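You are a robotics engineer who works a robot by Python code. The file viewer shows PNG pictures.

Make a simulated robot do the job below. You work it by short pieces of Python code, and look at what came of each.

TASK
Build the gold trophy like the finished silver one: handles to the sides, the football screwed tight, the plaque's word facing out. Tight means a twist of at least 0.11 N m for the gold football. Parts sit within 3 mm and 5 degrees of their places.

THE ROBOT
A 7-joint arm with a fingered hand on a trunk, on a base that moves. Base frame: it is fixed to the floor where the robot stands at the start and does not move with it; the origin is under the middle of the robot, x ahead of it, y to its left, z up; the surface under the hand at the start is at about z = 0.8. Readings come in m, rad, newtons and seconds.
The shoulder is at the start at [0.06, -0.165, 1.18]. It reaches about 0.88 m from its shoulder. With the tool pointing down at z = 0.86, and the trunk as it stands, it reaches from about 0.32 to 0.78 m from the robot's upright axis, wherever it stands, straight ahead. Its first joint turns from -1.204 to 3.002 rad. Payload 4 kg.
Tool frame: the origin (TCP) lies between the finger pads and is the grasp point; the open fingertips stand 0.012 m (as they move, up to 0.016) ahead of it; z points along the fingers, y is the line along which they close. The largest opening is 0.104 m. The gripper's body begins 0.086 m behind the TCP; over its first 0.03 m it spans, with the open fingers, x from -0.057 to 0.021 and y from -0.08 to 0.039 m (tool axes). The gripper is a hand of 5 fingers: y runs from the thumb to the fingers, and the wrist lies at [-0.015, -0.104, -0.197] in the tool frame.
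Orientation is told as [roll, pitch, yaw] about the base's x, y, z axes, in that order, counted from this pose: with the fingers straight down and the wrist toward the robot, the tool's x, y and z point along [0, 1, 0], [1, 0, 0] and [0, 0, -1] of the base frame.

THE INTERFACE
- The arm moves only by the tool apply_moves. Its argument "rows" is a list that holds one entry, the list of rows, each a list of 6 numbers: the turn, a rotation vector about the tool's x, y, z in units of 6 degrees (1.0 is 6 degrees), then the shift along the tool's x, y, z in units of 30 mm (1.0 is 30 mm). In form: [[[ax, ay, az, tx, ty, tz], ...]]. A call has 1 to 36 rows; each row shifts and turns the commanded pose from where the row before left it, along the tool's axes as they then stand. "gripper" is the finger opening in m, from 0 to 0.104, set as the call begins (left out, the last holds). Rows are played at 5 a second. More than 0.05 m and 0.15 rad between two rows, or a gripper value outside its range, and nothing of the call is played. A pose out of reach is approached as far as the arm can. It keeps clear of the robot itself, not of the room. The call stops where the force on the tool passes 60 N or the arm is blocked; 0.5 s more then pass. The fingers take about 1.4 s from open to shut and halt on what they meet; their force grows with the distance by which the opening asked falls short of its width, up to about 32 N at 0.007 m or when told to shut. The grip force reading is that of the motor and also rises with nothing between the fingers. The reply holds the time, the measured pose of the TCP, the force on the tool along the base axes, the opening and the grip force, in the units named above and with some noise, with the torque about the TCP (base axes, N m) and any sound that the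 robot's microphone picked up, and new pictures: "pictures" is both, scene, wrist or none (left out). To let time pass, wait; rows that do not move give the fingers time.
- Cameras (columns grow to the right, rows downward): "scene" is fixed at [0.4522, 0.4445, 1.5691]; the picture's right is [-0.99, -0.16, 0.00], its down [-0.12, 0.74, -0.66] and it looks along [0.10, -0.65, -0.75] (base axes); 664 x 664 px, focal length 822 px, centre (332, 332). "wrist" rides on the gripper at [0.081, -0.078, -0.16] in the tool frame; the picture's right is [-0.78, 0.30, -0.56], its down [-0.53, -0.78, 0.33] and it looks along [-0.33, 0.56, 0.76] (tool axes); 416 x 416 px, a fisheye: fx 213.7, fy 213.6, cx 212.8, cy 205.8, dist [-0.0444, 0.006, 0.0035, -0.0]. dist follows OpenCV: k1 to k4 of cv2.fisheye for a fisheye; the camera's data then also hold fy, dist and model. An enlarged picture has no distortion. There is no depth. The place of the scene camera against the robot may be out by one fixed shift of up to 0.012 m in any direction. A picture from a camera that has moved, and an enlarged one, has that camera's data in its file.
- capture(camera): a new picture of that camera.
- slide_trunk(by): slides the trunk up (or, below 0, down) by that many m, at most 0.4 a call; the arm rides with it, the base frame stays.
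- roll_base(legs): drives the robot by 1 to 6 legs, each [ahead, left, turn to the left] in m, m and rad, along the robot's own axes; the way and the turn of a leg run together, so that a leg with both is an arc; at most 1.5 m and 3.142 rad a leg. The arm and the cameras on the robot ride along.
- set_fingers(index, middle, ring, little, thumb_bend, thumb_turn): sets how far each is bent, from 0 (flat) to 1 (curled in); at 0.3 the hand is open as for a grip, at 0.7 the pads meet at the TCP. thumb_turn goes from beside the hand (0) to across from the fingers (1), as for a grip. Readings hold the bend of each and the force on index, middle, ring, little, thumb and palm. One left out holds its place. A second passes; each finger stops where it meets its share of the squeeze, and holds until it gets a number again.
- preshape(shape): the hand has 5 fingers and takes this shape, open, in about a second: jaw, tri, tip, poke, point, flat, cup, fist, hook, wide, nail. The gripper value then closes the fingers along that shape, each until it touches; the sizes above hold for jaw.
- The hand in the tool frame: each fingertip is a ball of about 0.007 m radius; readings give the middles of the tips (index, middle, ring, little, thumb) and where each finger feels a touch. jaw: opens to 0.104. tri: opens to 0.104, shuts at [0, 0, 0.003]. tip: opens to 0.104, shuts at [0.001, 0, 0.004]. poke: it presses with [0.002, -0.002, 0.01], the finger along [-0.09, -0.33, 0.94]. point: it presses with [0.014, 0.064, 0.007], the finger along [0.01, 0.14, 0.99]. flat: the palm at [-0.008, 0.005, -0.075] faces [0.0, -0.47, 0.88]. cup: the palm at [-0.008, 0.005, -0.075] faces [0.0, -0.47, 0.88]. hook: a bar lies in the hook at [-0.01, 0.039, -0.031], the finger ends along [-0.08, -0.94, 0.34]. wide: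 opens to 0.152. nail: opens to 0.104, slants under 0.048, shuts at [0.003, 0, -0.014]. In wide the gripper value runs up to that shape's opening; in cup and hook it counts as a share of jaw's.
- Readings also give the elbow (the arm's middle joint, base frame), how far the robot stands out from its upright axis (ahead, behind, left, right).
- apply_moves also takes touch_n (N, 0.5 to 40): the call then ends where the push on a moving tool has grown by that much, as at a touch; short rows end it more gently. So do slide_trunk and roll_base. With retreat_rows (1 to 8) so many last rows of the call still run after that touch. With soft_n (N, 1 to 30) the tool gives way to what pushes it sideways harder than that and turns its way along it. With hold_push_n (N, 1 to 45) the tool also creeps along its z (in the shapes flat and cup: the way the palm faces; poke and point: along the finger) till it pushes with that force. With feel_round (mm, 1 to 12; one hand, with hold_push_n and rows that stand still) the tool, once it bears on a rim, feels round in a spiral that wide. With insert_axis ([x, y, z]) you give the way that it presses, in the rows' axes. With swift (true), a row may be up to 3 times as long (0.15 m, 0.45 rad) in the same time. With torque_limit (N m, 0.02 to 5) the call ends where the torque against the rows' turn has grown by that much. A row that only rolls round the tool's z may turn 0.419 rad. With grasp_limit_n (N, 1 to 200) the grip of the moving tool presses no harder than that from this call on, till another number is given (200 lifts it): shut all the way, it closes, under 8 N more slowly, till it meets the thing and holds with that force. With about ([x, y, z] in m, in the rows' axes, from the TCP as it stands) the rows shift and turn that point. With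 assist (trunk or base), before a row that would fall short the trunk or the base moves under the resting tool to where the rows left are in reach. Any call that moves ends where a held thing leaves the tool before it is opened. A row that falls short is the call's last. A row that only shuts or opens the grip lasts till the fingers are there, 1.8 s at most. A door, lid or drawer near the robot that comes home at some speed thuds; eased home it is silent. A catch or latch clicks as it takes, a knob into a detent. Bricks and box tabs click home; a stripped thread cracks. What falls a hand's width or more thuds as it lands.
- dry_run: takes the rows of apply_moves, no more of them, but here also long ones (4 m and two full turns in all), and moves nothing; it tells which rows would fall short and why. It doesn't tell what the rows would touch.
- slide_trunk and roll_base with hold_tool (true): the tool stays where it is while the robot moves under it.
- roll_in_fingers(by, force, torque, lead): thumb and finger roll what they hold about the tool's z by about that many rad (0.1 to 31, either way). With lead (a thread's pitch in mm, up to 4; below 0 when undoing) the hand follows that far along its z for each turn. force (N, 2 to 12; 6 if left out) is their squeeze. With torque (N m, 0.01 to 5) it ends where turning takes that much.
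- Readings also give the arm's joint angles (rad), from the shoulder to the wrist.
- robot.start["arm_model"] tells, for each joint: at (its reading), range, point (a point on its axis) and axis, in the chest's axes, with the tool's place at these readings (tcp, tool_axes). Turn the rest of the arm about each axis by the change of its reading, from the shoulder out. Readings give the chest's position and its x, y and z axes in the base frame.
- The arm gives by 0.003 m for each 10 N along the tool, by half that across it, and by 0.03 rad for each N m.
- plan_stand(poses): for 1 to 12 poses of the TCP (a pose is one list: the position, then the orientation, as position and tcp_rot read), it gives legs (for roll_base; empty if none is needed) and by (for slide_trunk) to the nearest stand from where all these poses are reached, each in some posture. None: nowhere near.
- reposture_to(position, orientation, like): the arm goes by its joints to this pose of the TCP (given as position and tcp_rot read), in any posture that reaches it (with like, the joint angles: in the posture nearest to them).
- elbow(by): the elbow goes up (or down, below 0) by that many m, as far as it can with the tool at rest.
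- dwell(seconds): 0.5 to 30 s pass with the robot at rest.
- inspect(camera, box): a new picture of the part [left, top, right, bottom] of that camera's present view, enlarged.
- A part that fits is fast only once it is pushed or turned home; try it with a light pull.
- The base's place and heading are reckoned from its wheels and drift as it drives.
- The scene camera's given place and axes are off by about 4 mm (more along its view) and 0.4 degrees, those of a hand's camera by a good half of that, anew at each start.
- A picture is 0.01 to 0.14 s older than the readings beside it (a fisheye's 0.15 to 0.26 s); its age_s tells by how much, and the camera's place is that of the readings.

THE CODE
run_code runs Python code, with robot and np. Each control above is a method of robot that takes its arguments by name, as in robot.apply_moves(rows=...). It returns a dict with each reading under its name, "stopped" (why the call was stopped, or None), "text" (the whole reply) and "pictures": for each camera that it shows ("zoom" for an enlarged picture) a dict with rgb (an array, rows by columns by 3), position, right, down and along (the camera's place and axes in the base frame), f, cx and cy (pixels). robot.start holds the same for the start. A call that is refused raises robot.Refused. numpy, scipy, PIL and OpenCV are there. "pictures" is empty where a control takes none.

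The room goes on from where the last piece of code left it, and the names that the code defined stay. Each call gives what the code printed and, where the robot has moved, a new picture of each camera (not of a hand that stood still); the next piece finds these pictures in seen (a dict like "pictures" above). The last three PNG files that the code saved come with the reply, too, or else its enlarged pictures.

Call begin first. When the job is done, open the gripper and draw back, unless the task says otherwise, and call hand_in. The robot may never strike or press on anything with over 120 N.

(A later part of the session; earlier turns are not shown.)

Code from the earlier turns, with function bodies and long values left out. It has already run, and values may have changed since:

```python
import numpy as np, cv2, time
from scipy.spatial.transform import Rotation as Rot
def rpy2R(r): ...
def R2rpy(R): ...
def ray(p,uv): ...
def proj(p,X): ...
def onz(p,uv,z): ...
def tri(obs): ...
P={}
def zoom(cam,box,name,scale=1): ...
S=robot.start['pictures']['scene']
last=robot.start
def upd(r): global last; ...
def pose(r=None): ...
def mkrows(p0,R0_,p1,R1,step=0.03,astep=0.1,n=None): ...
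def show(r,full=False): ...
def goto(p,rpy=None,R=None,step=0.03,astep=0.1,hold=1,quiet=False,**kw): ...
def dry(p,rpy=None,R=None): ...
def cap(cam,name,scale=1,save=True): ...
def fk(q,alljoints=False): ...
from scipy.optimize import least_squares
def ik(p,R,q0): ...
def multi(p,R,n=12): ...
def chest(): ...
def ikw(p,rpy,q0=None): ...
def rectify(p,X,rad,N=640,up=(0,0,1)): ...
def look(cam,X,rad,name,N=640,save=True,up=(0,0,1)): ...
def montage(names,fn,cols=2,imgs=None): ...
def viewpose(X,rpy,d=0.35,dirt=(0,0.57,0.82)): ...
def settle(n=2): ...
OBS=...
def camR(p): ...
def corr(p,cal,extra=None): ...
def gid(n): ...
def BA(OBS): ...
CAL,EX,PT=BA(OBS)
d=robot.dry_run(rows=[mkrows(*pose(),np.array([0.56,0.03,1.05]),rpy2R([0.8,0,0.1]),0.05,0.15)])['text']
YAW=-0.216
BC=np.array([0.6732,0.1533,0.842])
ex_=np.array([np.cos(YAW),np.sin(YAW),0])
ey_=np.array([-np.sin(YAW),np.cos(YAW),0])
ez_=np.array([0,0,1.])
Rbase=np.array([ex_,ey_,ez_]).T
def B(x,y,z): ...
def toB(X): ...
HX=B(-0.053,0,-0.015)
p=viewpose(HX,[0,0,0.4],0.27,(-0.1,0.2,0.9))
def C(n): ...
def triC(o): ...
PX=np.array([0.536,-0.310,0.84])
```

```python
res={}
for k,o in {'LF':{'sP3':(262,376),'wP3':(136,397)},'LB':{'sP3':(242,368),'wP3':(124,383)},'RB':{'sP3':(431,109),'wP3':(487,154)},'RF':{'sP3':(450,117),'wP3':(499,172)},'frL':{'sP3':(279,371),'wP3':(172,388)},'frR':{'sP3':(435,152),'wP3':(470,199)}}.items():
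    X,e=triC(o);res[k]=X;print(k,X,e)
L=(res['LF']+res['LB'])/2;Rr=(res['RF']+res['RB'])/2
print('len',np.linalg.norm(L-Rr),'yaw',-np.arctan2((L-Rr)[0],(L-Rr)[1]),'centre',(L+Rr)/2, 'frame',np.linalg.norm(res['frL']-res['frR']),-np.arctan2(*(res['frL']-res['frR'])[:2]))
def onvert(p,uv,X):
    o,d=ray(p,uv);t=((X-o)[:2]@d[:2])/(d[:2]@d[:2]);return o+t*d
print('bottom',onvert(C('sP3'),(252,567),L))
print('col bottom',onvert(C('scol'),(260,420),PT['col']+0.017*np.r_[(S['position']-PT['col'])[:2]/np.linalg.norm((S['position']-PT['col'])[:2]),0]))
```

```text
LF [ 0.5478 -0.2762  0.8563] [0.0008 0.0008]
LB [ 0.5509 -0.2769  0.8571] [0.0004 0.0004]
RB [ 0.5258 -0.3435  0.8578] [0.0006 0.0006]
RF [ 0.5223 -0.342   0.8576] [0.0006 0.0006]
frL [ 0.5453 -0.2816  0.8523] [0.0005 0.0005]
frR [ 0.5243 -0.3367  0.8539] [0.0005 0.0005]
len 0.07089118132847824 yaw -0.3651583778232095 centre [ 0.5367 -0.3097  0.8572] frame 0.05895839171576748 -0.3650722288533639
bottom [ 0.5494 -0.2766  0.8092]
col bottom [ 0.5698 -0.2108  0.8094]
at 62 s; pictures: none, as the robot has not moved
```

```python
def meas(n=3):
    rs_=[upd(robot.apply_moves(rows=[[[0.]*6]])) for i in range(n)]
    p=np.mean([r['position'] for r in rs_],0);R=Rot.from_matrix([rpy2R(r['tcp_rot']) for r in rs_]).mean().as_matrix()
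    return p,R
def fine(p,rpy=None,R=None,it=3,tol=0.0004,atol=0.003,quiet=False):
    if R is None: R=rpy2R(rpy)
    p=np.array(p,float)
    for i in range(it+1):
        p0,Rc=meas()
        e=p-p0;a=Rot.from_matrix(R@Rc.T).as_rotvec()
        if (np.linalg.norm(e)<tol and np.linalg.norm(a)<atol) or i==it: break
        upd(robot.apply_moves(rows=[mkrows(p0,Rc,p,R,0.01,0.05)+[[0.]*6]*2]))
    if not quiet: print('fine',i,'err mm',(e*1000).round(1),'rot',a.round(4),'F',last['wrist_force'],'ff',last['finger forces'])
    return p0,Rc
def shift(d,step=0.005,hold=1,drot=None,**kw):
    p0,Rc=pose();R1=Rc if drot is None else Rot.from_rotvec(drot).as_matrix()@Rc
    return upd(robot.apply_moves(rows=[mkrows(p0,Rc,p0+np.array(d),R1,step,0.05)+[[0.]*6]*hold],**kw))
cx,cy,cz=PT['col']
goto([cx,cy,0.94],[0,0,-0.2]);goto([cx,cy,0.89],[0,0,-0.2],step=0.015);fine([cx,cy,0.888],[0,0,-0.2])
for i in range(16):
    r=shift([0,0,-0.001],hold=2)
    print(r['position'],r['wrist_force'],r['finger forces'])
    if max(r['finger forces'])>0.4 or r['wrist_force'][2]>1.8: break
print(r['text'])
look('scene',[cx,cy,0.875],0.035,'a',N=500);look('wrist',[cx,cy,0.875],0.035,'b',N=500)
shift([0,0,0.03],step=0.01);
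```

```text
t 63.7 pos [0.5721, -0.2268, 0.938] rot [0.001, 0.0, -0.204] F [-0.3, 0.1, -0.3] T [0.01, 0.0, 0.0] open 0.0041 gf 0.1 stop None
t 64.8 pos [0.576, -0.228, 0.8899] rot [0.001, 0.0, -0.204] F [-0.5, -0.8, 0.1] T [0.01, 0.01, 0.01] open 0.0041 gf 0.0 stop None
fine 3 err mm [-0.4  1.   0.2] rot [0.0052 0.004  0.004 ] F [0.7, 1.7, 0.6] ff [0.0, 0.0, 0.1, 0.0, 0.0, 0.1]
[0.5725, -0.2285, 0.886] [0.7, -0.3, 0.0] [0.1, 0.0, 0.0, 0.1, 0.0, 0.1]
[0.5727, -0.2281, 0.8849] [-0.1, -0.4, 0.1] [0.0, 0.0, 0.0, 0.0, 0.1, 0.0]
[0.5728, -0.2279, 0.8849] [-0.4, 0.2, -0.1] [0.0, 0.0, 0.0, 0.0, 0.0, 0.0]
[0.5736, -0.2282, 0.8831] [0.0, 0.5, -0.8] [0.0, 0.0, 0.0, 0.0, 0.1, 0.0]
[0.5726, -0.2285, 0.8815] [0.0, -0.3, 0.3] [0.1, 0.0, 0.0, 0.0, 0.0, 0.0]
[0.5743, -0.2287, 0.8803] [-0.6, 0.0, -0.3] [0.1, 0.0, 0.0, 0.1, 0.0, 0.0]
[0.5741, -0.2287, 0.8801] [0.2, 0.2, 2.2] [0.0, 0.0, 0.0, 0.0, 1.5, 0.0]
clock: 75.7
position: [0.5741, -0.2287, 0.8801]
tcp_rot: [-0.003, -0.008, -0.204]
wrist_force: [0.2, 0.2, 2.2]
mean force: [0.31, -0.13, 1.16]
wrist_torque: [-0.01, 0.05, -0.04]
opening: 0.004
gripper_force: 0.0
shape: tri
bend: [0.68, 0.68, 0.95, 0.97, 0.69, 1.0]
finger forces: [0.0, 0.0, 0.0, 0.0, 1.5, 0.0]
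fingertips: [[0.009, 0.0096, 0.0038], [-0.0087, 0.0099, 0.0036], [-0.0236, -0.0074, -0.0559], [-0.0357, -0.0079, -0.0618], [-0.0003, -0.0104, 0.0029]]
touch: [-, -, -, -, [0.0038, -0.0136, 0.0117]]
joint angles: [1.07, 1.328, -1.569, 2.035, 0.541, -0.923, 1.325]
elbow: [0.24, -0.4087, 1.2026]
joints allow a turn about the tool's z of: [2.094, -0.524]
trunk travel left (down, up): [-0.744, 0.166]
robot x, y, heading: [0.0888, 0.0789, -0.001]
stands out: [0.53, 0.24, 0.24, 0.562]
chest position: [0.0937, 0.076, 1.2495]
chest axes: [[1.0, -0.0001, -0.0015], [0.0001, 1.0, 0.0035], [0.0015, -0.0035, 1.0]]
at 77 s; pictures: scene, wrist, a.png, b.png
```

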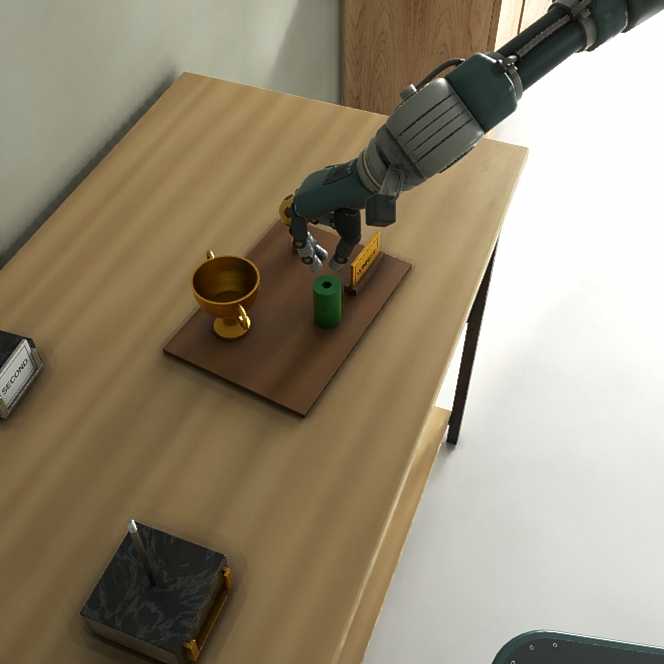

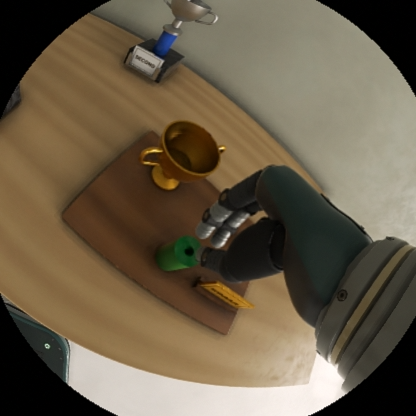

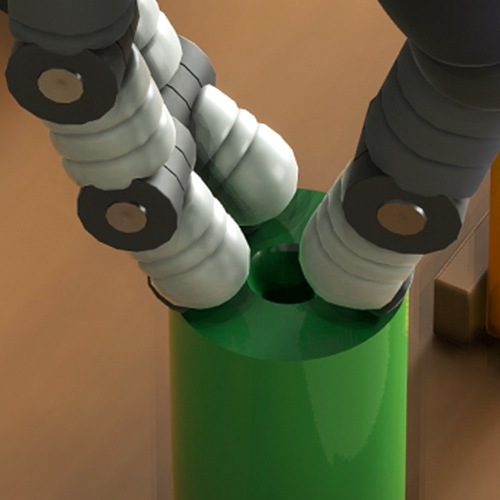

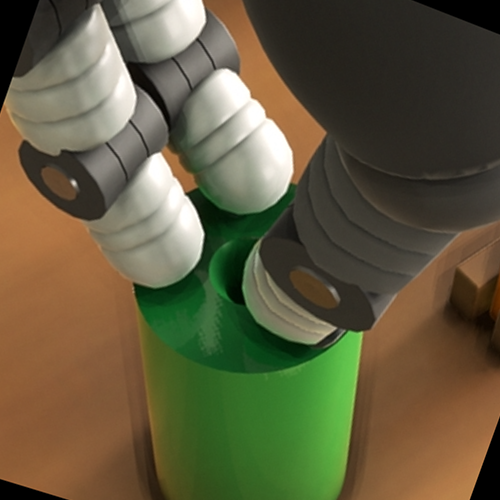

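```python
yp=-0.365;Rp=rpy2R([0,0,yp]);pc=np.array([0.5367,-0.3097,0.8565])
g=pc-0.010*Rp[:,0];g[2]=0.852
goto([g[0],g[1],0.915],[0,0,yp],gripper=0.03,hold=3)
goto([g[0],g[1],0.88],[0,0,yp],step=0.012);fine([g[0],g[1],0.88],[0,0,yp],it=2,tol=0.0008,atol=0.008)
goto(g,[0,0,yp],step=0.007,touch_n=4);fine(g,[0,0,yp],it=2,tol=0.0008,atol=0.008)
print(last['fingertips'])
look('scene',pc-[0,0,0.01],0.05,'a',N=500,save=False);look('wrist',pc-[0,0,0.01],0.05,'b',N=500,save=False);montage(['a','b'],'m0.png')
```

```text
t 78.3 pos [0.5344, -0.3178, 0.9159] rot [-0.002, 0.002, -0.362] F [0.2, 0.1, 0.7] T [-0.01, -0.03, -0.01] open 0.0278 gf 0.1 stop None
t 79.3 pos [0.5331, -0.3189, 0.8781] rot [-0.002, 0.002, -0.362] F [0.3, 0.6, -0.1] T [-0.02, 0.01, 0.02] open 0.0281 gf 0.1 stop None
fine 2 err mm [-0.8 -0.6 -1.4] rot [ 0.0001 -0.0054 -0.001 ] F [0.0, -0.4, -0.2] ff [0.0, 0.0, 0.0, 0.1, 0.0, 0.0]
t 85.3 pos [0.5325, -0.3179, 0.851] rot [0.004, -0.001, -0.367] F [0.9, -0.1, -0.1] T [-0.01, 0.0, 0.0] open 0.0281 gf 0.2 stop None
fine 2 err mm [-0.9  0.6  1.3] rot [-0.0073  0.0006  0.    ] F [0.3, -0.4, 0.0] ff [0.1, 0.0, 0.0, 0.0, 0.0, 0.0]
[[0.009, 0.0222, 0.0038], [-0.0081, 0.0226, 0.0045], [-0.0236, -0.0074, -0.0559], [-0.0357, -0.0079, -0.0618], [-0.001, -0.0239, 0.0022]]
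at 90 s; pictures: scene, wrist, m0.png
```

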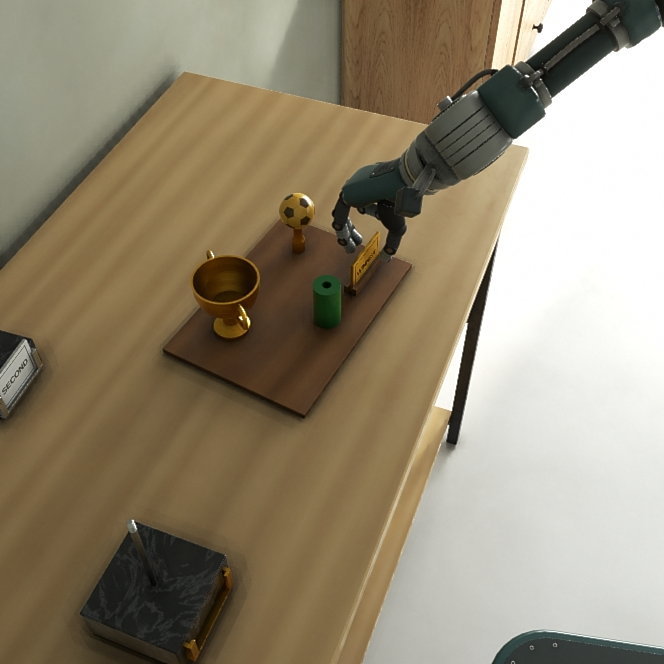

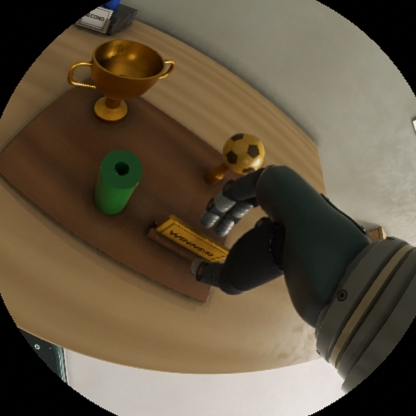

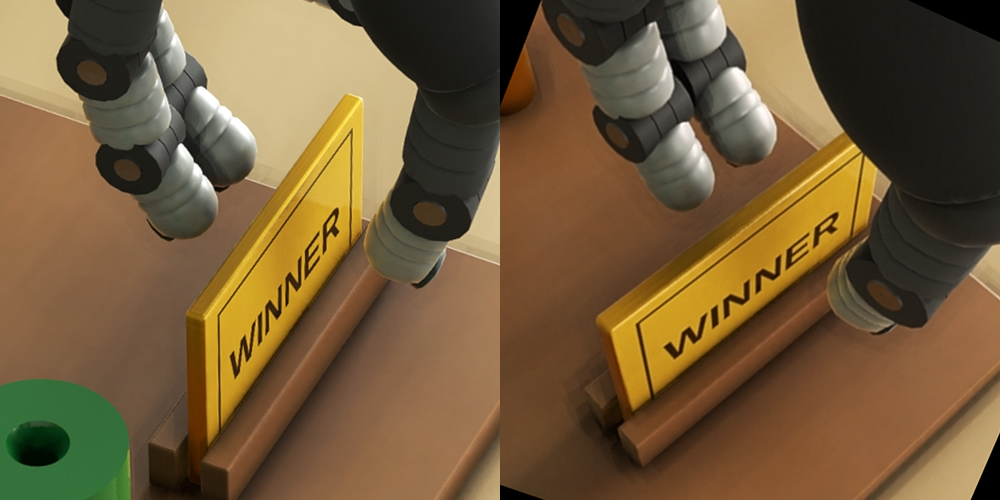

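```python
Z=[0.]*6
r=upd(robot.apply_moves(rows=[[Z]*3],gripper=0.012,grasp_limit_n=10));print(r['opening'],r['finger forces'])
r=upd(robot.apply_moves(rows=[[Z]*8],gripper=0.0,grasp_limit_n=10));print(r['text'])
look('scene',pc-[0,0,0.01],0.05,'a',N=500,save=False);look('wrist',pc-[0,0,0.01],0.05,'b',N=500,save=False);montage(['a','b'],'m0.png')
```

```text
0.0102 [0.1, 0.0, 0.1, 0.0, 0.0, 0.0]
clock: 93.1
position: [0.5341, -0.3197, 0.8507]
tcp_rot: [0.007, 0.002, -0.365]
wrist_force: [0.1, -0.5, -0.4]
mean force: [0.42, -0.34, 0.03]
wrist_torque: [0.02, -0.03, 0.02]
opening: 0.0001
gripper_force: 9.7
shape: tri
bend: [0.69, 0.7, 1.0, 1.0, 0.69, 1.0]
finger forces: [5.2, 4.9, 0.1, 0.1, 9.7, 0.0]
fingertips: [[0.0096, 0.0058, 0.0046], [-0.0092, 0.007, 0.0038], [-0.0247, -0.0056, -0.0648], [-0.0373, -0.0069, -0.0712], [-0.0005, -0.008, 0.0018]]
touch: [[0.0075, 0.0014, 0.0048], [-0.0095, 0.0023, 0.0043], -, -, [0.0, -0.0039, 0.0017]]
joint angles: [0.951, 1.487, -1.574, 1.963, 0.478, -0.763, 1.436]
elbow: [0.1944, -0.4241, 1.2231]
joints allow a turn about the tool's z of: [2.269, -0.349]
trunk travel left (down, up): [-0.744, 0.166]
robot x, y, heading: [0.0888, 0.0789, -0.001]
stands out: [0.487, 0.24, 0.24, 0.572]
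chest position: [0.0926, 0.0759, 1.2501]
chest axes: [[1.0, -0.0001, -0.0014], [0.0001, 1.0, 0.004], [0.0014, -0.004, 1.0]]
at 93 s; pictures: scene, wrist, m0.png
```

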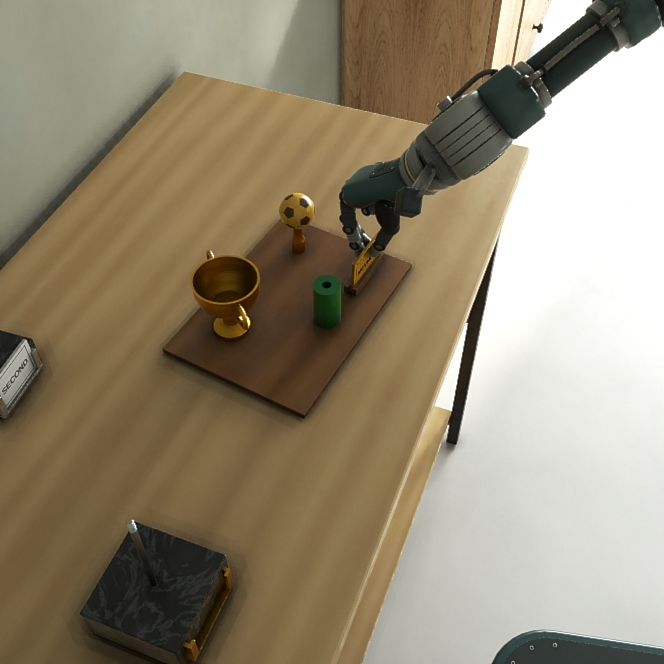

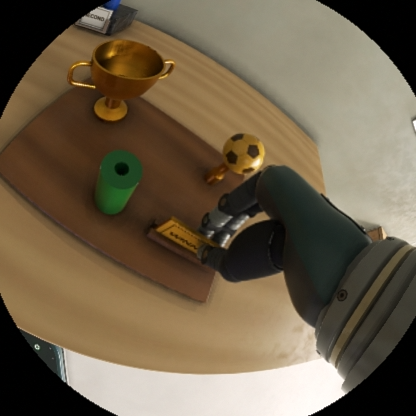

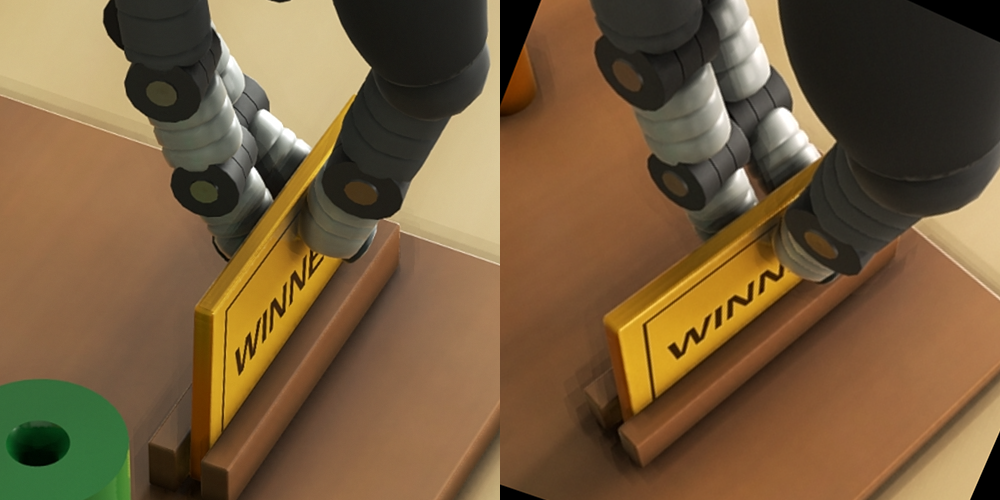

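```python
r=shift([0,0,0.018],step=0.003);show(r)
r=shift([0,0,0.06],step=0.01,hold=3);show(r);print(r['finger forces'],r['touch'],r['fingertips'])
p,R=meas()
X=p+R@[0.01,0,0.018]
look('scene',X,0.05,'sQ0');look('wrist',X,0.05,'wQ0')
```

```text
t 94.6 pos [0.5335, -0.3197, 0.8695] rot [0.007, 0.002, -0.365] F [-0.3, 0.0, -1.3] T [-0.03, 0.0, 0.02] open 0.0001 gf 9.9 stop None
t 96.6 pos [0.5334, -0.3186, 0.9291] rot [0.007, 0.002, -0.365] F [0.4, -0.5, -0.1] T [0.01, -0.03, -0.02] open 0.0001 gf 10.3 stop None
[4.7, 4.5, 0.1, 0.1, 9.0, 0.1] [[0.0082, 0.0008, 0.0041], [-0.0094, 0.0016, 0.0041], None, None, [-0.0001, -0.0033, 0.0026]] [[0.0081, 0.0054, 0.0036], [-0.0092, 0.007, 0.0038], [-0.0248, -0.0045, -0.0648], [-0.0373, -0.0069, -0.0712], [-0.0005, -0.008, 0.0018]]
at 98 s; pictures: scene, wrist, sQ0.png, wQ0.png
```

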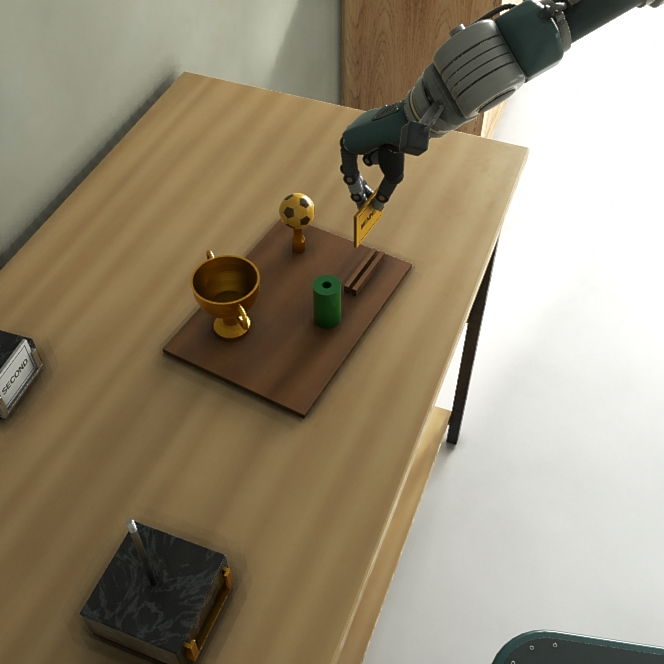

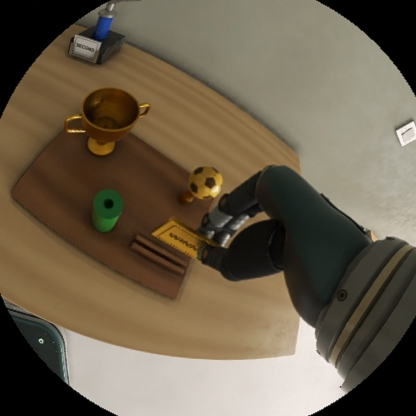

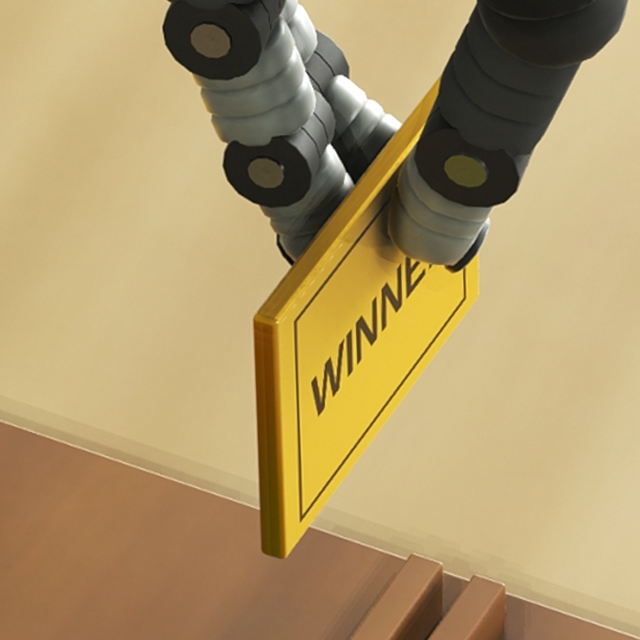

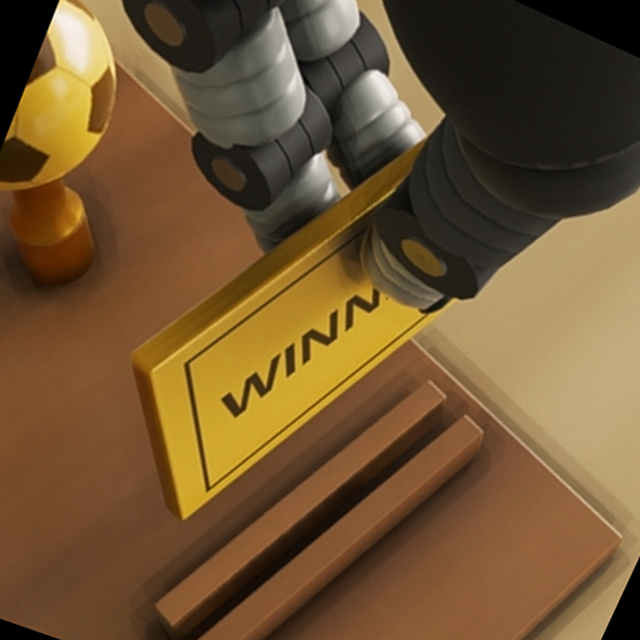

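```python
goto([0.535,-0.31,0.99],[0,0,yp],step=0.015)
goto([0.62,-0.05,0.99],[0,0,-0.3],step=0.02)
dry([0.62,-0.03,0.97],[0,0,-1.0])
goto([0.62,-0.03,0.97],[0,0,-1.0],step=0.02,hold=3);p,R=meas(4);print(last['joint angles'])
look('scene',p+R@[0.01,0,0.018],0.05,'sQ1');P['sQ1']['tool']=(p,R)
goto([0.62,-0.03,0.97],[0,0,0.7],step=0.02,hold=3);p,R=meas(4)
look('scene',p+R@[0.01,0,0.018],0.05,'sQ2');P['sQ2']['tool']=(p,R)
look('wrist',p+R@[0.01,0,0.018],0.05,'wQ2')
print(last['finger forces'],last['touch'])
```

```text
t 98.9 pos [0.5341, -0.3088, 0.9908] rot [-0.001, -0.001, -0.364] F [0.2, -0.9, 0.4] T [0.02, 0.02, 0.0] open 0.0001 gf 10.1 stop None
t 102.3 pos [0.6198, -0.0507, 0.9879] rot [-0.001, -0.005, -0.296] F [0.3, -0.3, -1.4] T [-0.01, 0.03, 0.01] open 0.0001 gf 9.7 stop None
every row is in reach
fingertips at the last pose, as now bent (base frame): [[0.631, -0.031, 0.965], [0.617, -0.041, 0.966], [0.598, -0.04, 1.035], [0.587, -0.044, 1.041], [0.617, -0.023, 0.966]]
t 104.6 pos [0.6202, -0.0302, 0.9698] rot [-0.006, 0.0, -1.001] F [0.5, 0.5, 0.4] T [-0.03, -0.01, 0.03] open 0.0001 gf 9.9 stop None
[1.312, 0.56, -1.508, 1.85, 0.826, -1.97, 2.182]
t 110.1 pos [0.6212, -0.0297, 0.9706] rot [-0.003, 0.0, 0.693] F [0.9, 0.1, 0.6] T [-0.03, 0.03, 0.01] open 0.0001 gf 9.6 stop None
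[5.0, 4.5, 0.0, 0.0, 9.4, 0.0] [[0.0084, 0.0008, 0.0039], [-0.0096, 0.0012, 0.0042], None, None, [-0.0002, -0.0029, 0.0029]]
at 111 s; pictures: scene, wrist, sQ1.png, sQ2.png, wQ2.png
```

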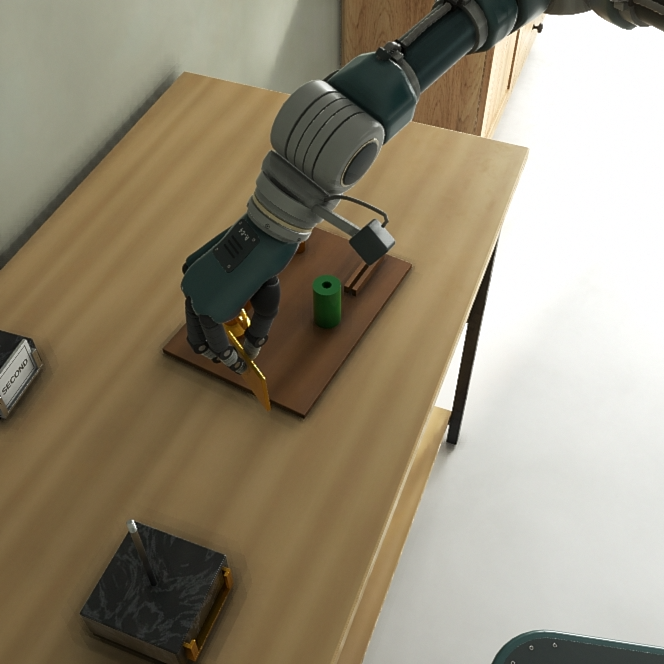

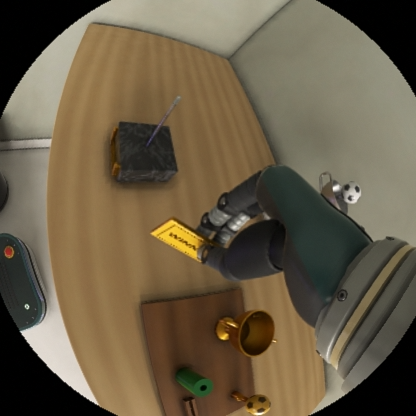

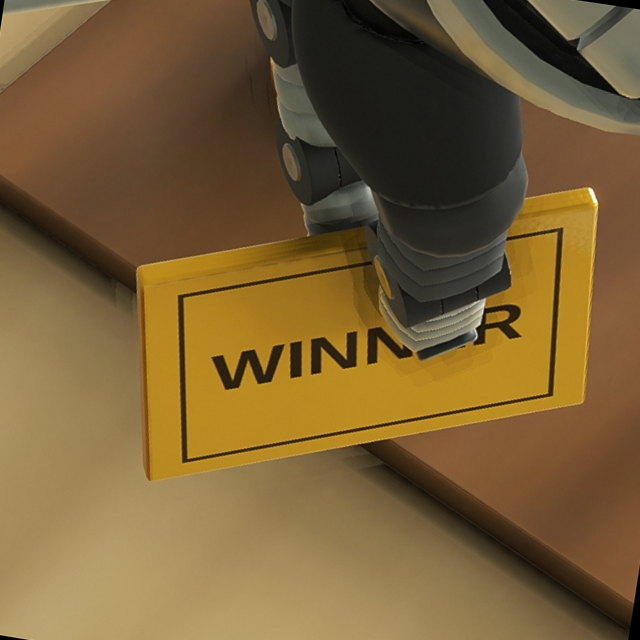

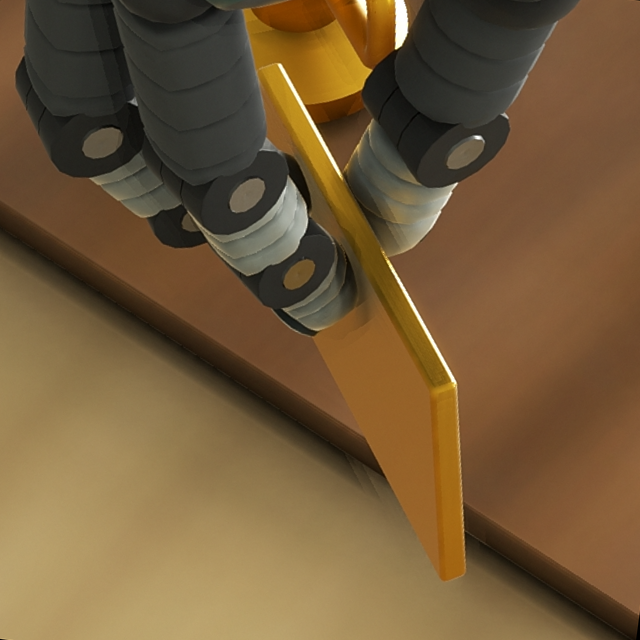

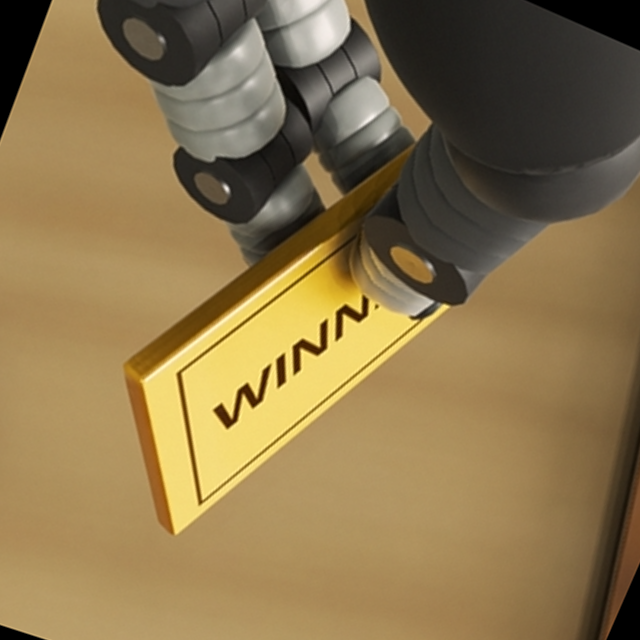

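```python
Ts=[]
for i in range(6):
    r=upd(robot.apply_moves(rows=[[Z]],pictures='wrist'));w=r['pictures']['wrist'];p,R=pose()
    Ts.append((R.T@(w['position']-p),R.T@camR(w)))
TCp=np.mean([t[0] for t in Ts],0);TCR=Rot.from_matrix([t[1] for t in Ts]).mean().as_matrix()
print(TCp,np.std([t[0] for t in Ts],0),TCR)
def toolof(n):
    p=P[n]
    if p['cam']=='wrist':
        R=Rot.from_matrix(camR(p)@TCR.T).as_matrix();return p['position']-R@TCp,R
    return p['tool']
def intool(n):
    q=dict(C(n));p,R=toolof(n);q['position']=R.T@(q['position']-p)
    for k in('right','down','along'): q[k]=R.T@q[k]
    return q
def plq_pt(k,d):
    W_,H_,T_,a,b=d
    su=1 if k[-1]=='L' else -1;sw=-1 if k[-2]=='T' else 1
    if k[0]=='r': return np.array([su*a,-T_/2,sw*b])
    return np.array([su*W_/2,(-1 if k[0]=='f' else 1)*T_/2,sw*H_/2])
QO={'sQ0':{'rTL':(294,320),'rBL':(301,521),'rBR':(465,297),'fTL':(276,321),'fBL':(285,559),'fBR':(479,297),'bTL':(254,318),'bBL':(262,553)},
'sQ1':{'rTL':(181,297),'rTR':(561,230),'rBR':(551,394),'rBL':(185,461),'fTL':(143,281),'fTR':(598,201),'fBR':(585,403),'fBL':(150,480),'bTL':(136,267),'bTR':(592,188)},
'sQ2':{'bTL':(431,391),'fTL':(458,383),'bBL':(444,581),'fBL':(466,574),'bTR':(258,67),'fTR':(279,62)},
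'wQ2':{'rTL':(179,372),'rBL':(199,502),'fTL':(141,380),'fBL':(174,536),'bTL':(122,366),'bBL':(160,522)}}
def fitq(QO):
    ns=list(QO);cams={n:intool(n) for n in ns}
    def f(x):
        R=Rot.from_rotvec(x[3:6]).as_matrix();r=[]
        for i,n in enumerate(ns):
            off=x[11+2*i:13+2*i]
            for k,uv in QO[n].items(): r+=list((proj(cams[n],x[:3]+R@plq_pt(k,x[6:11]))[0]+off*6400-uv)/1.5)
            r+=list(off/0.0008)
        return np.array(r)
    s=least_squares(f,np.r_[0.01,0,0.018,0,0,0,0.071,0.046,0.004,0.0295,0.019,np.zeros(2*len(ns))],x_scale=0.001)
    sd=np.sqrt(np.diag(np.linalg.inv(s.jac.T@s.jac)))
    print('rms',np.sqrt(np.mean(s.fun**2)),'\npos',s.x[:3],'rot',s.x[3:6],'dims',s.x[6:11],'\noff',s.x[11:],'\nsd',sd[:11]);return s.x
xq=fitq(QO)
```

```text
[ 0.0807 -0.0778 -0.1589] [0. 0. 0.] [[-0.7762 -0.5351 -0.3334]
 [ 0.2967 -0.7766  0.5557]
 [-0.5563  0.3324  0.7616]]
rms 0.9803718455173512 
pos [ 0.0088 -0.0017  0.0177] rot [ 0.0399  0.0277 -0.024 ] dims [0.0718 0.0473 0.0037 0.0301 0.0196] 
off [ 0.0011 -0.0004 -0.0001  0.0011 -0.0007  0.001  -0.0012  0.0004] 
sd [0.0005 0.0005 0.0008 0.0026 0.002  0.0018 0.0002 0.0002 0.0001 0.0001 0.0001]
at 113 s; pictures: scene, wrist
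```

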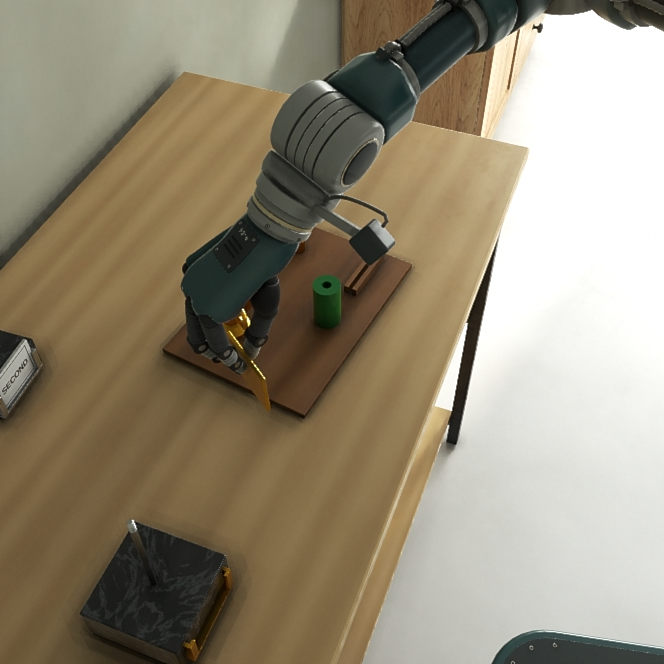

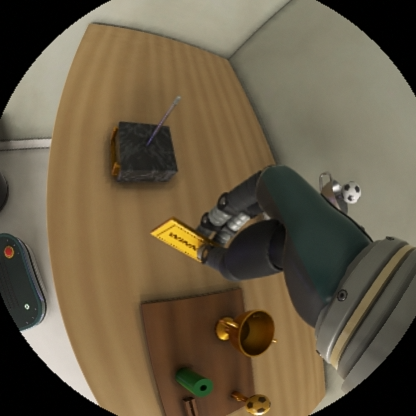

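```python
Rq=Rot.from_rotvec(xq[3:6]).as_matrix();pq=xq[:3].copy();Hq=0.0475
Rt=rpy2R([0,0,YAW])@Rq.T;print(R2rpy(Rt))
def tcp_plq(x,y,zbot): return B(x,y,zbot+Hq/2)-Rt@pq
goto([0.57,0.05,0.97],R=Rt,step=0.02)
dry(tcp_plq(-0.08,0,0.03),R=Rt)
goto(tcp_plq(-0.08,0,0.04),R=Rt,step=0.015);print(last['joint angles'])
goto(tcp_plq(-0.056,-0.0007,0.008),R=Rt,step=0.006,touch_n=4)
p,R=fine(tcp_plq(-0.056,-0.0007,0.008),R=Rt,it=2,tol=0.0008,atol=0.008);print(last['joint angles'])
def plq_est():
    p,R=meas(3);c=p+R@pq;Rw=R@Rq
    print('bottom centre B mm',(toB(c+Rw@[0,0,Hq/2])*1000).round(1),'L',(toB(c+Rw@[0.036,0,Hq/2])*1000).round(1),'R',(toB(c+Rw@[-0.036,0,Hq/2])*1000).round(1),'top',(toB(c-Rw@[0,0,Hq/2])*1000).round(1))
plq_est()
def railviews(fn='m0.png',z=-0.003):
    look('scene',B(-0.053,0.035,z),0.02,'sRL',N=500,save=False)
    look('scene',B(-0.053,-0.035,z),0.02,'sRR',N=500,save=False)
    look('wrist',B(-0.053,0.035,z),0.02,'wRL',N=500,save=False)
    look('wrist',B(-0.053,-0.035,z),0.02,'wRR',N=500,save=False)
    montage(['sRL','sRR','wRL','wRR'],fn)
railviews();look('scene',B(-0.03,0,0.05),0.09,'a')
```

```text
[-0.0272 -0.0402 -0.2395]
t 115.5 pos [0.5695, 0.0505, 0.9694] rot [-0.028, -0.036, -0.236] F [-0.4, 0.5, -0.6] T [-0.01, -0.02, 0.01] open 0.0001 gf 10.2 stop None
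every row is in reach
fingertips at the last pose, as now bent (base frame): [[0.602, 0.169, 0.91], [0.599, 0.15, 0.91], [0.582, 0.141, 0.979], [0.577, 0.13, 0.985], [0.586, 0.163, 0.91]]
t 117.7 pos [0.5945, 0.1619, 0.9223] rot [-0.025, -0.039, -0.24] F [-0.4, 0.0, -0.3] T [-0.03, 0.02, -0.02] open 0.0001 gf 9.8 stop None
[1.278, 0.218, -1.665, 1.801, 0.599, -1.702, 1.827]
t 119.7 pos [0.6177, 0.1558, 0.8947] rot [-0.033, -0.042, -0.24] F [-0.6, 1.0, 0.0] T [0.0, 0.0, 0.01] open 0.0001 gf 10.6 stop None
fine 2 err mm [ 0.1  0.1 -0.7] rot [-0.0027 -0.0016  0.0014] F [-0.9, 0.2, 0.4] ff [5.1, 4.4, 0.0, 0.1, 9.4, 0.0]
[1.251, 0.22, -1.702, 1.698, 0.565, -1.592, 1.803]
bottom centre B mm [-56.1  -0.8   8.8] L [-56.1  35.2   8.9] R [-56.2 -36.8   8.7] top [-56.   -0.9  56.3]
at 125 s; pictures: scene, wrist, m0.png, a.png
```

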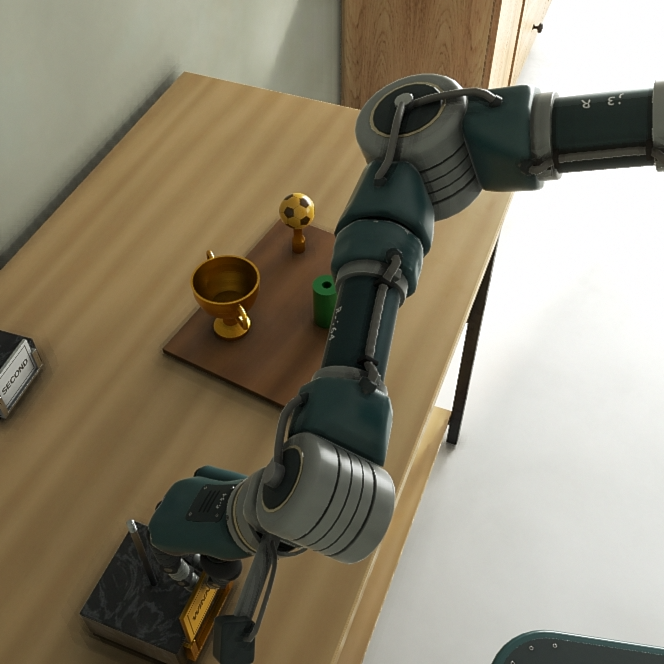

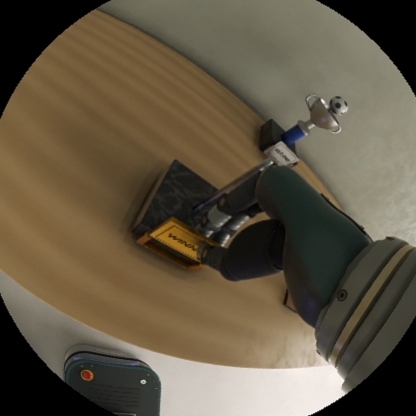

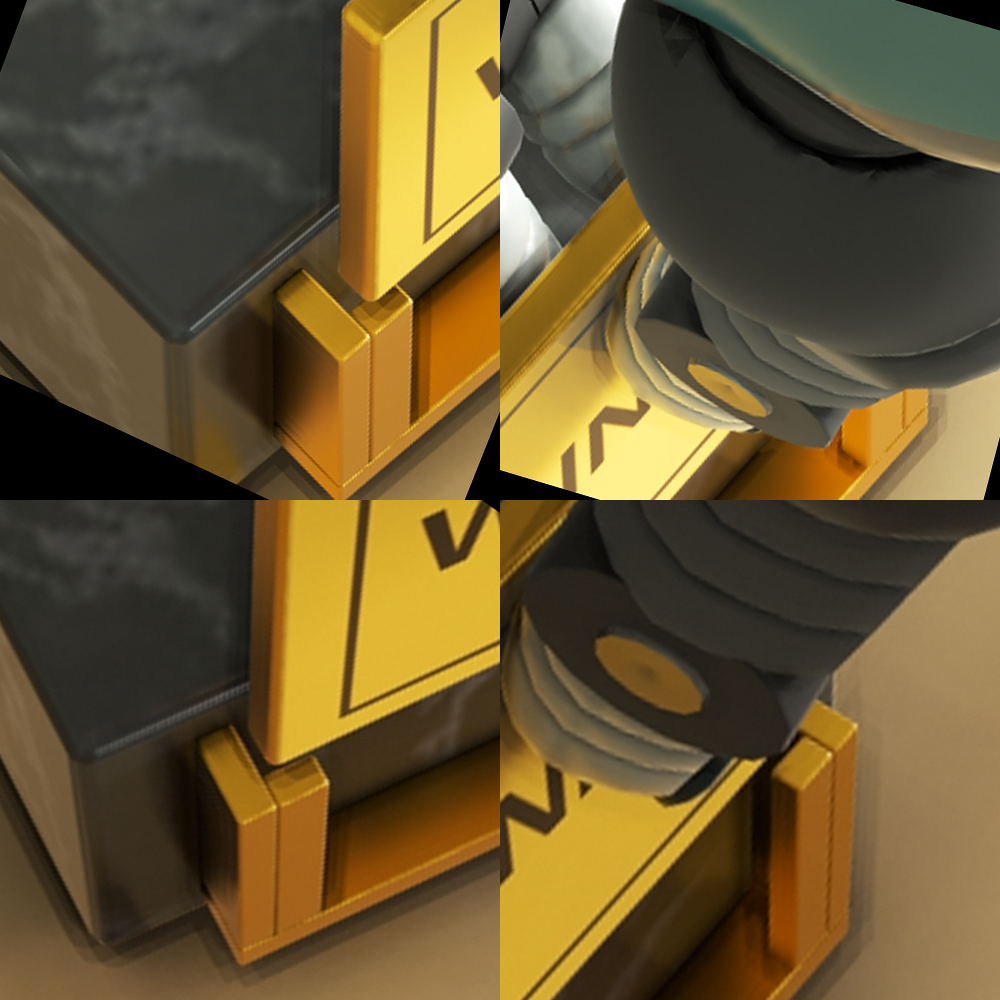

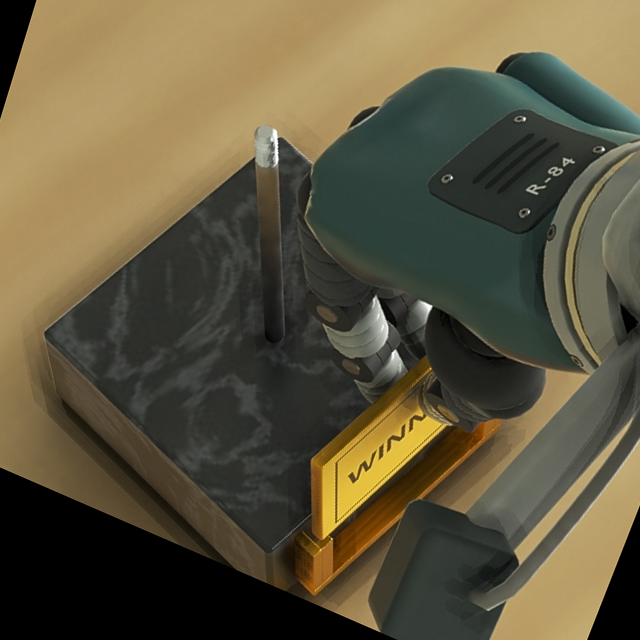

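```python
for k,o in {'plq fBL':{'sRL':(375,303),'wRL':(273,267)},'plq bBL':{'sRL':(339,272),'wRL':(249,226)},'frame BL':{'sRL':(427,241),'wRL':(343,215)},'rail front out':{'sRL':(344,361),'wRL':(241,325)},'lip front in':{'sRL':(412,302),'wRL':(328,286)},'back in':{'sRL':(303,270),'wRL':(230,225)},'front in':{'sRL':(369,336),'wRL':(277,308)}}.items():
    X,e=triC(o);print(k,(toB(X)*1000).round(1),(e*1000).round(1))
p,R=meas();c=p+R@pq;Rw=R@Rq
for n in ['sRL','wRL','wRR']:
    print(n,{k:proj(C(n),c+Rw@plq_pt(k,xq[6:11]))[0].round() for k in ['fBL','bBL','rBL','fBR']},'rail',proj(C(n),[B(-.0584,.0394,-.005),B(-.0584,-.0406,-.005)]).round())
```

```text
plq fBL [-59.2  37.    5.1] [0.1 0.1]
plq bBL [-55.   37.    4.4] [0.2 0.2]
frame BL [-58.7  30.9   7.6] [0.2 0.2]
rail front out [-57.7  38.9  -6.9] [0. 0.]
lip front in [-56.7  30.5 -10. ] [0.1 0.1]
back in [-49.7  36.   -6.5] [0.2 0.2]
front in [-56.5  35.1 -10.1] [0.1 0.1]
sRL {'fBL': array([382., 258.]), 'bBL': array([350., 226.]), 'rBL': array([436., 193.]), 'fBR': array([1038., -291.])} rail [[ 346.  361.]
 [1065. -245.]]
wRL {'fBL': array([287., 223.]), 'bBL': array([265., 184.]), 'rBL': array([356., 169.]), 'fBR': array([1085., -136.])} rail [[ 240.  325.]
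 [1083.  -63.]]
wRR {'fBL': array([-326.,  863.]), 'bBL': array([-367.,  832.]), 'rBL': array([-275.,  774.]), 'fBR': array([317., 165.])} rail [[-332.  994.]
 [ 347.  236.]]
at 126 s; pictures: scene, wrist
```

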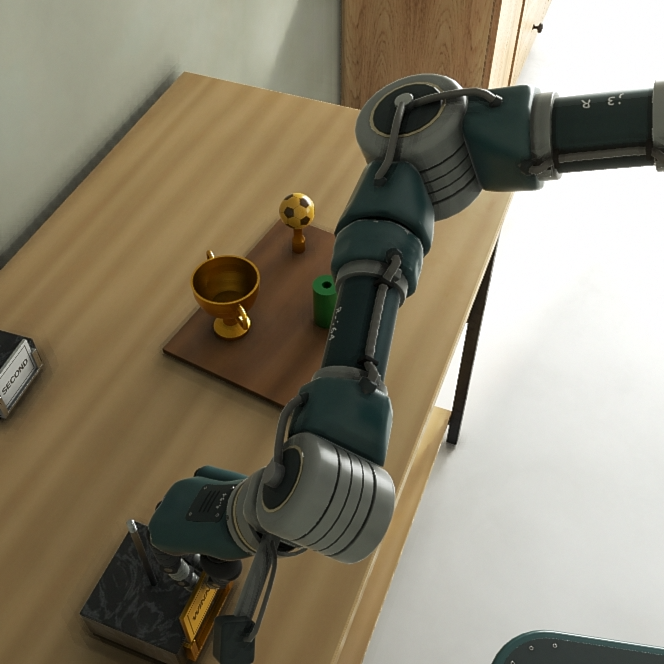

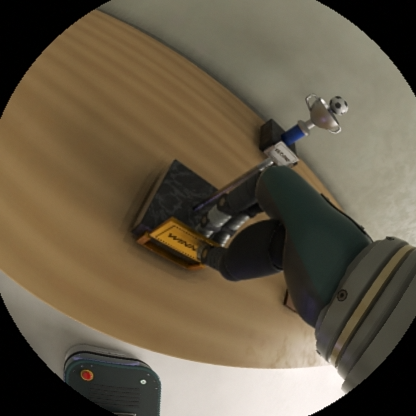

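```python
def toolview(n,Xt=(0.01,0,0.018),rad=0.05,N=600):
    p,R=toolof(n);return rectify(P[n]['raw'],p+R@np.array(Xt),rad,N,up=-R[:,2])['rgb']
p,R=meas()
look('wrist',p+R@[0.01,0,0.018],0.05,'wQ3');look('scene',p+R@[0.01,0,0.018],0.05,'sQ3');P['sQ3']['tool']=(p,R)
montage(None,'m0.png',imgs=[toolview('wQ2'),toolview('wQ3')])
print(last['touch'],last['fingertips'])
```

```text
[[0.0086, 0.0011, 0.0039], [-0.0089, 0.0004, 0.004], None, None, [0.0011, -0.0027, 0.0032]] [[0.0097, 0.0057, 0.0035], [-0.0095, 0.0075, 0.0042], [-0.0246, -0.0042, -0.0645], [-0.0373, -0.0069, -0.0712], [-0.0005, -0.008, 0.0018]]
at 127 s; pictures: scene, wrist, wQ3.png, sQ3.png, m0.png
```

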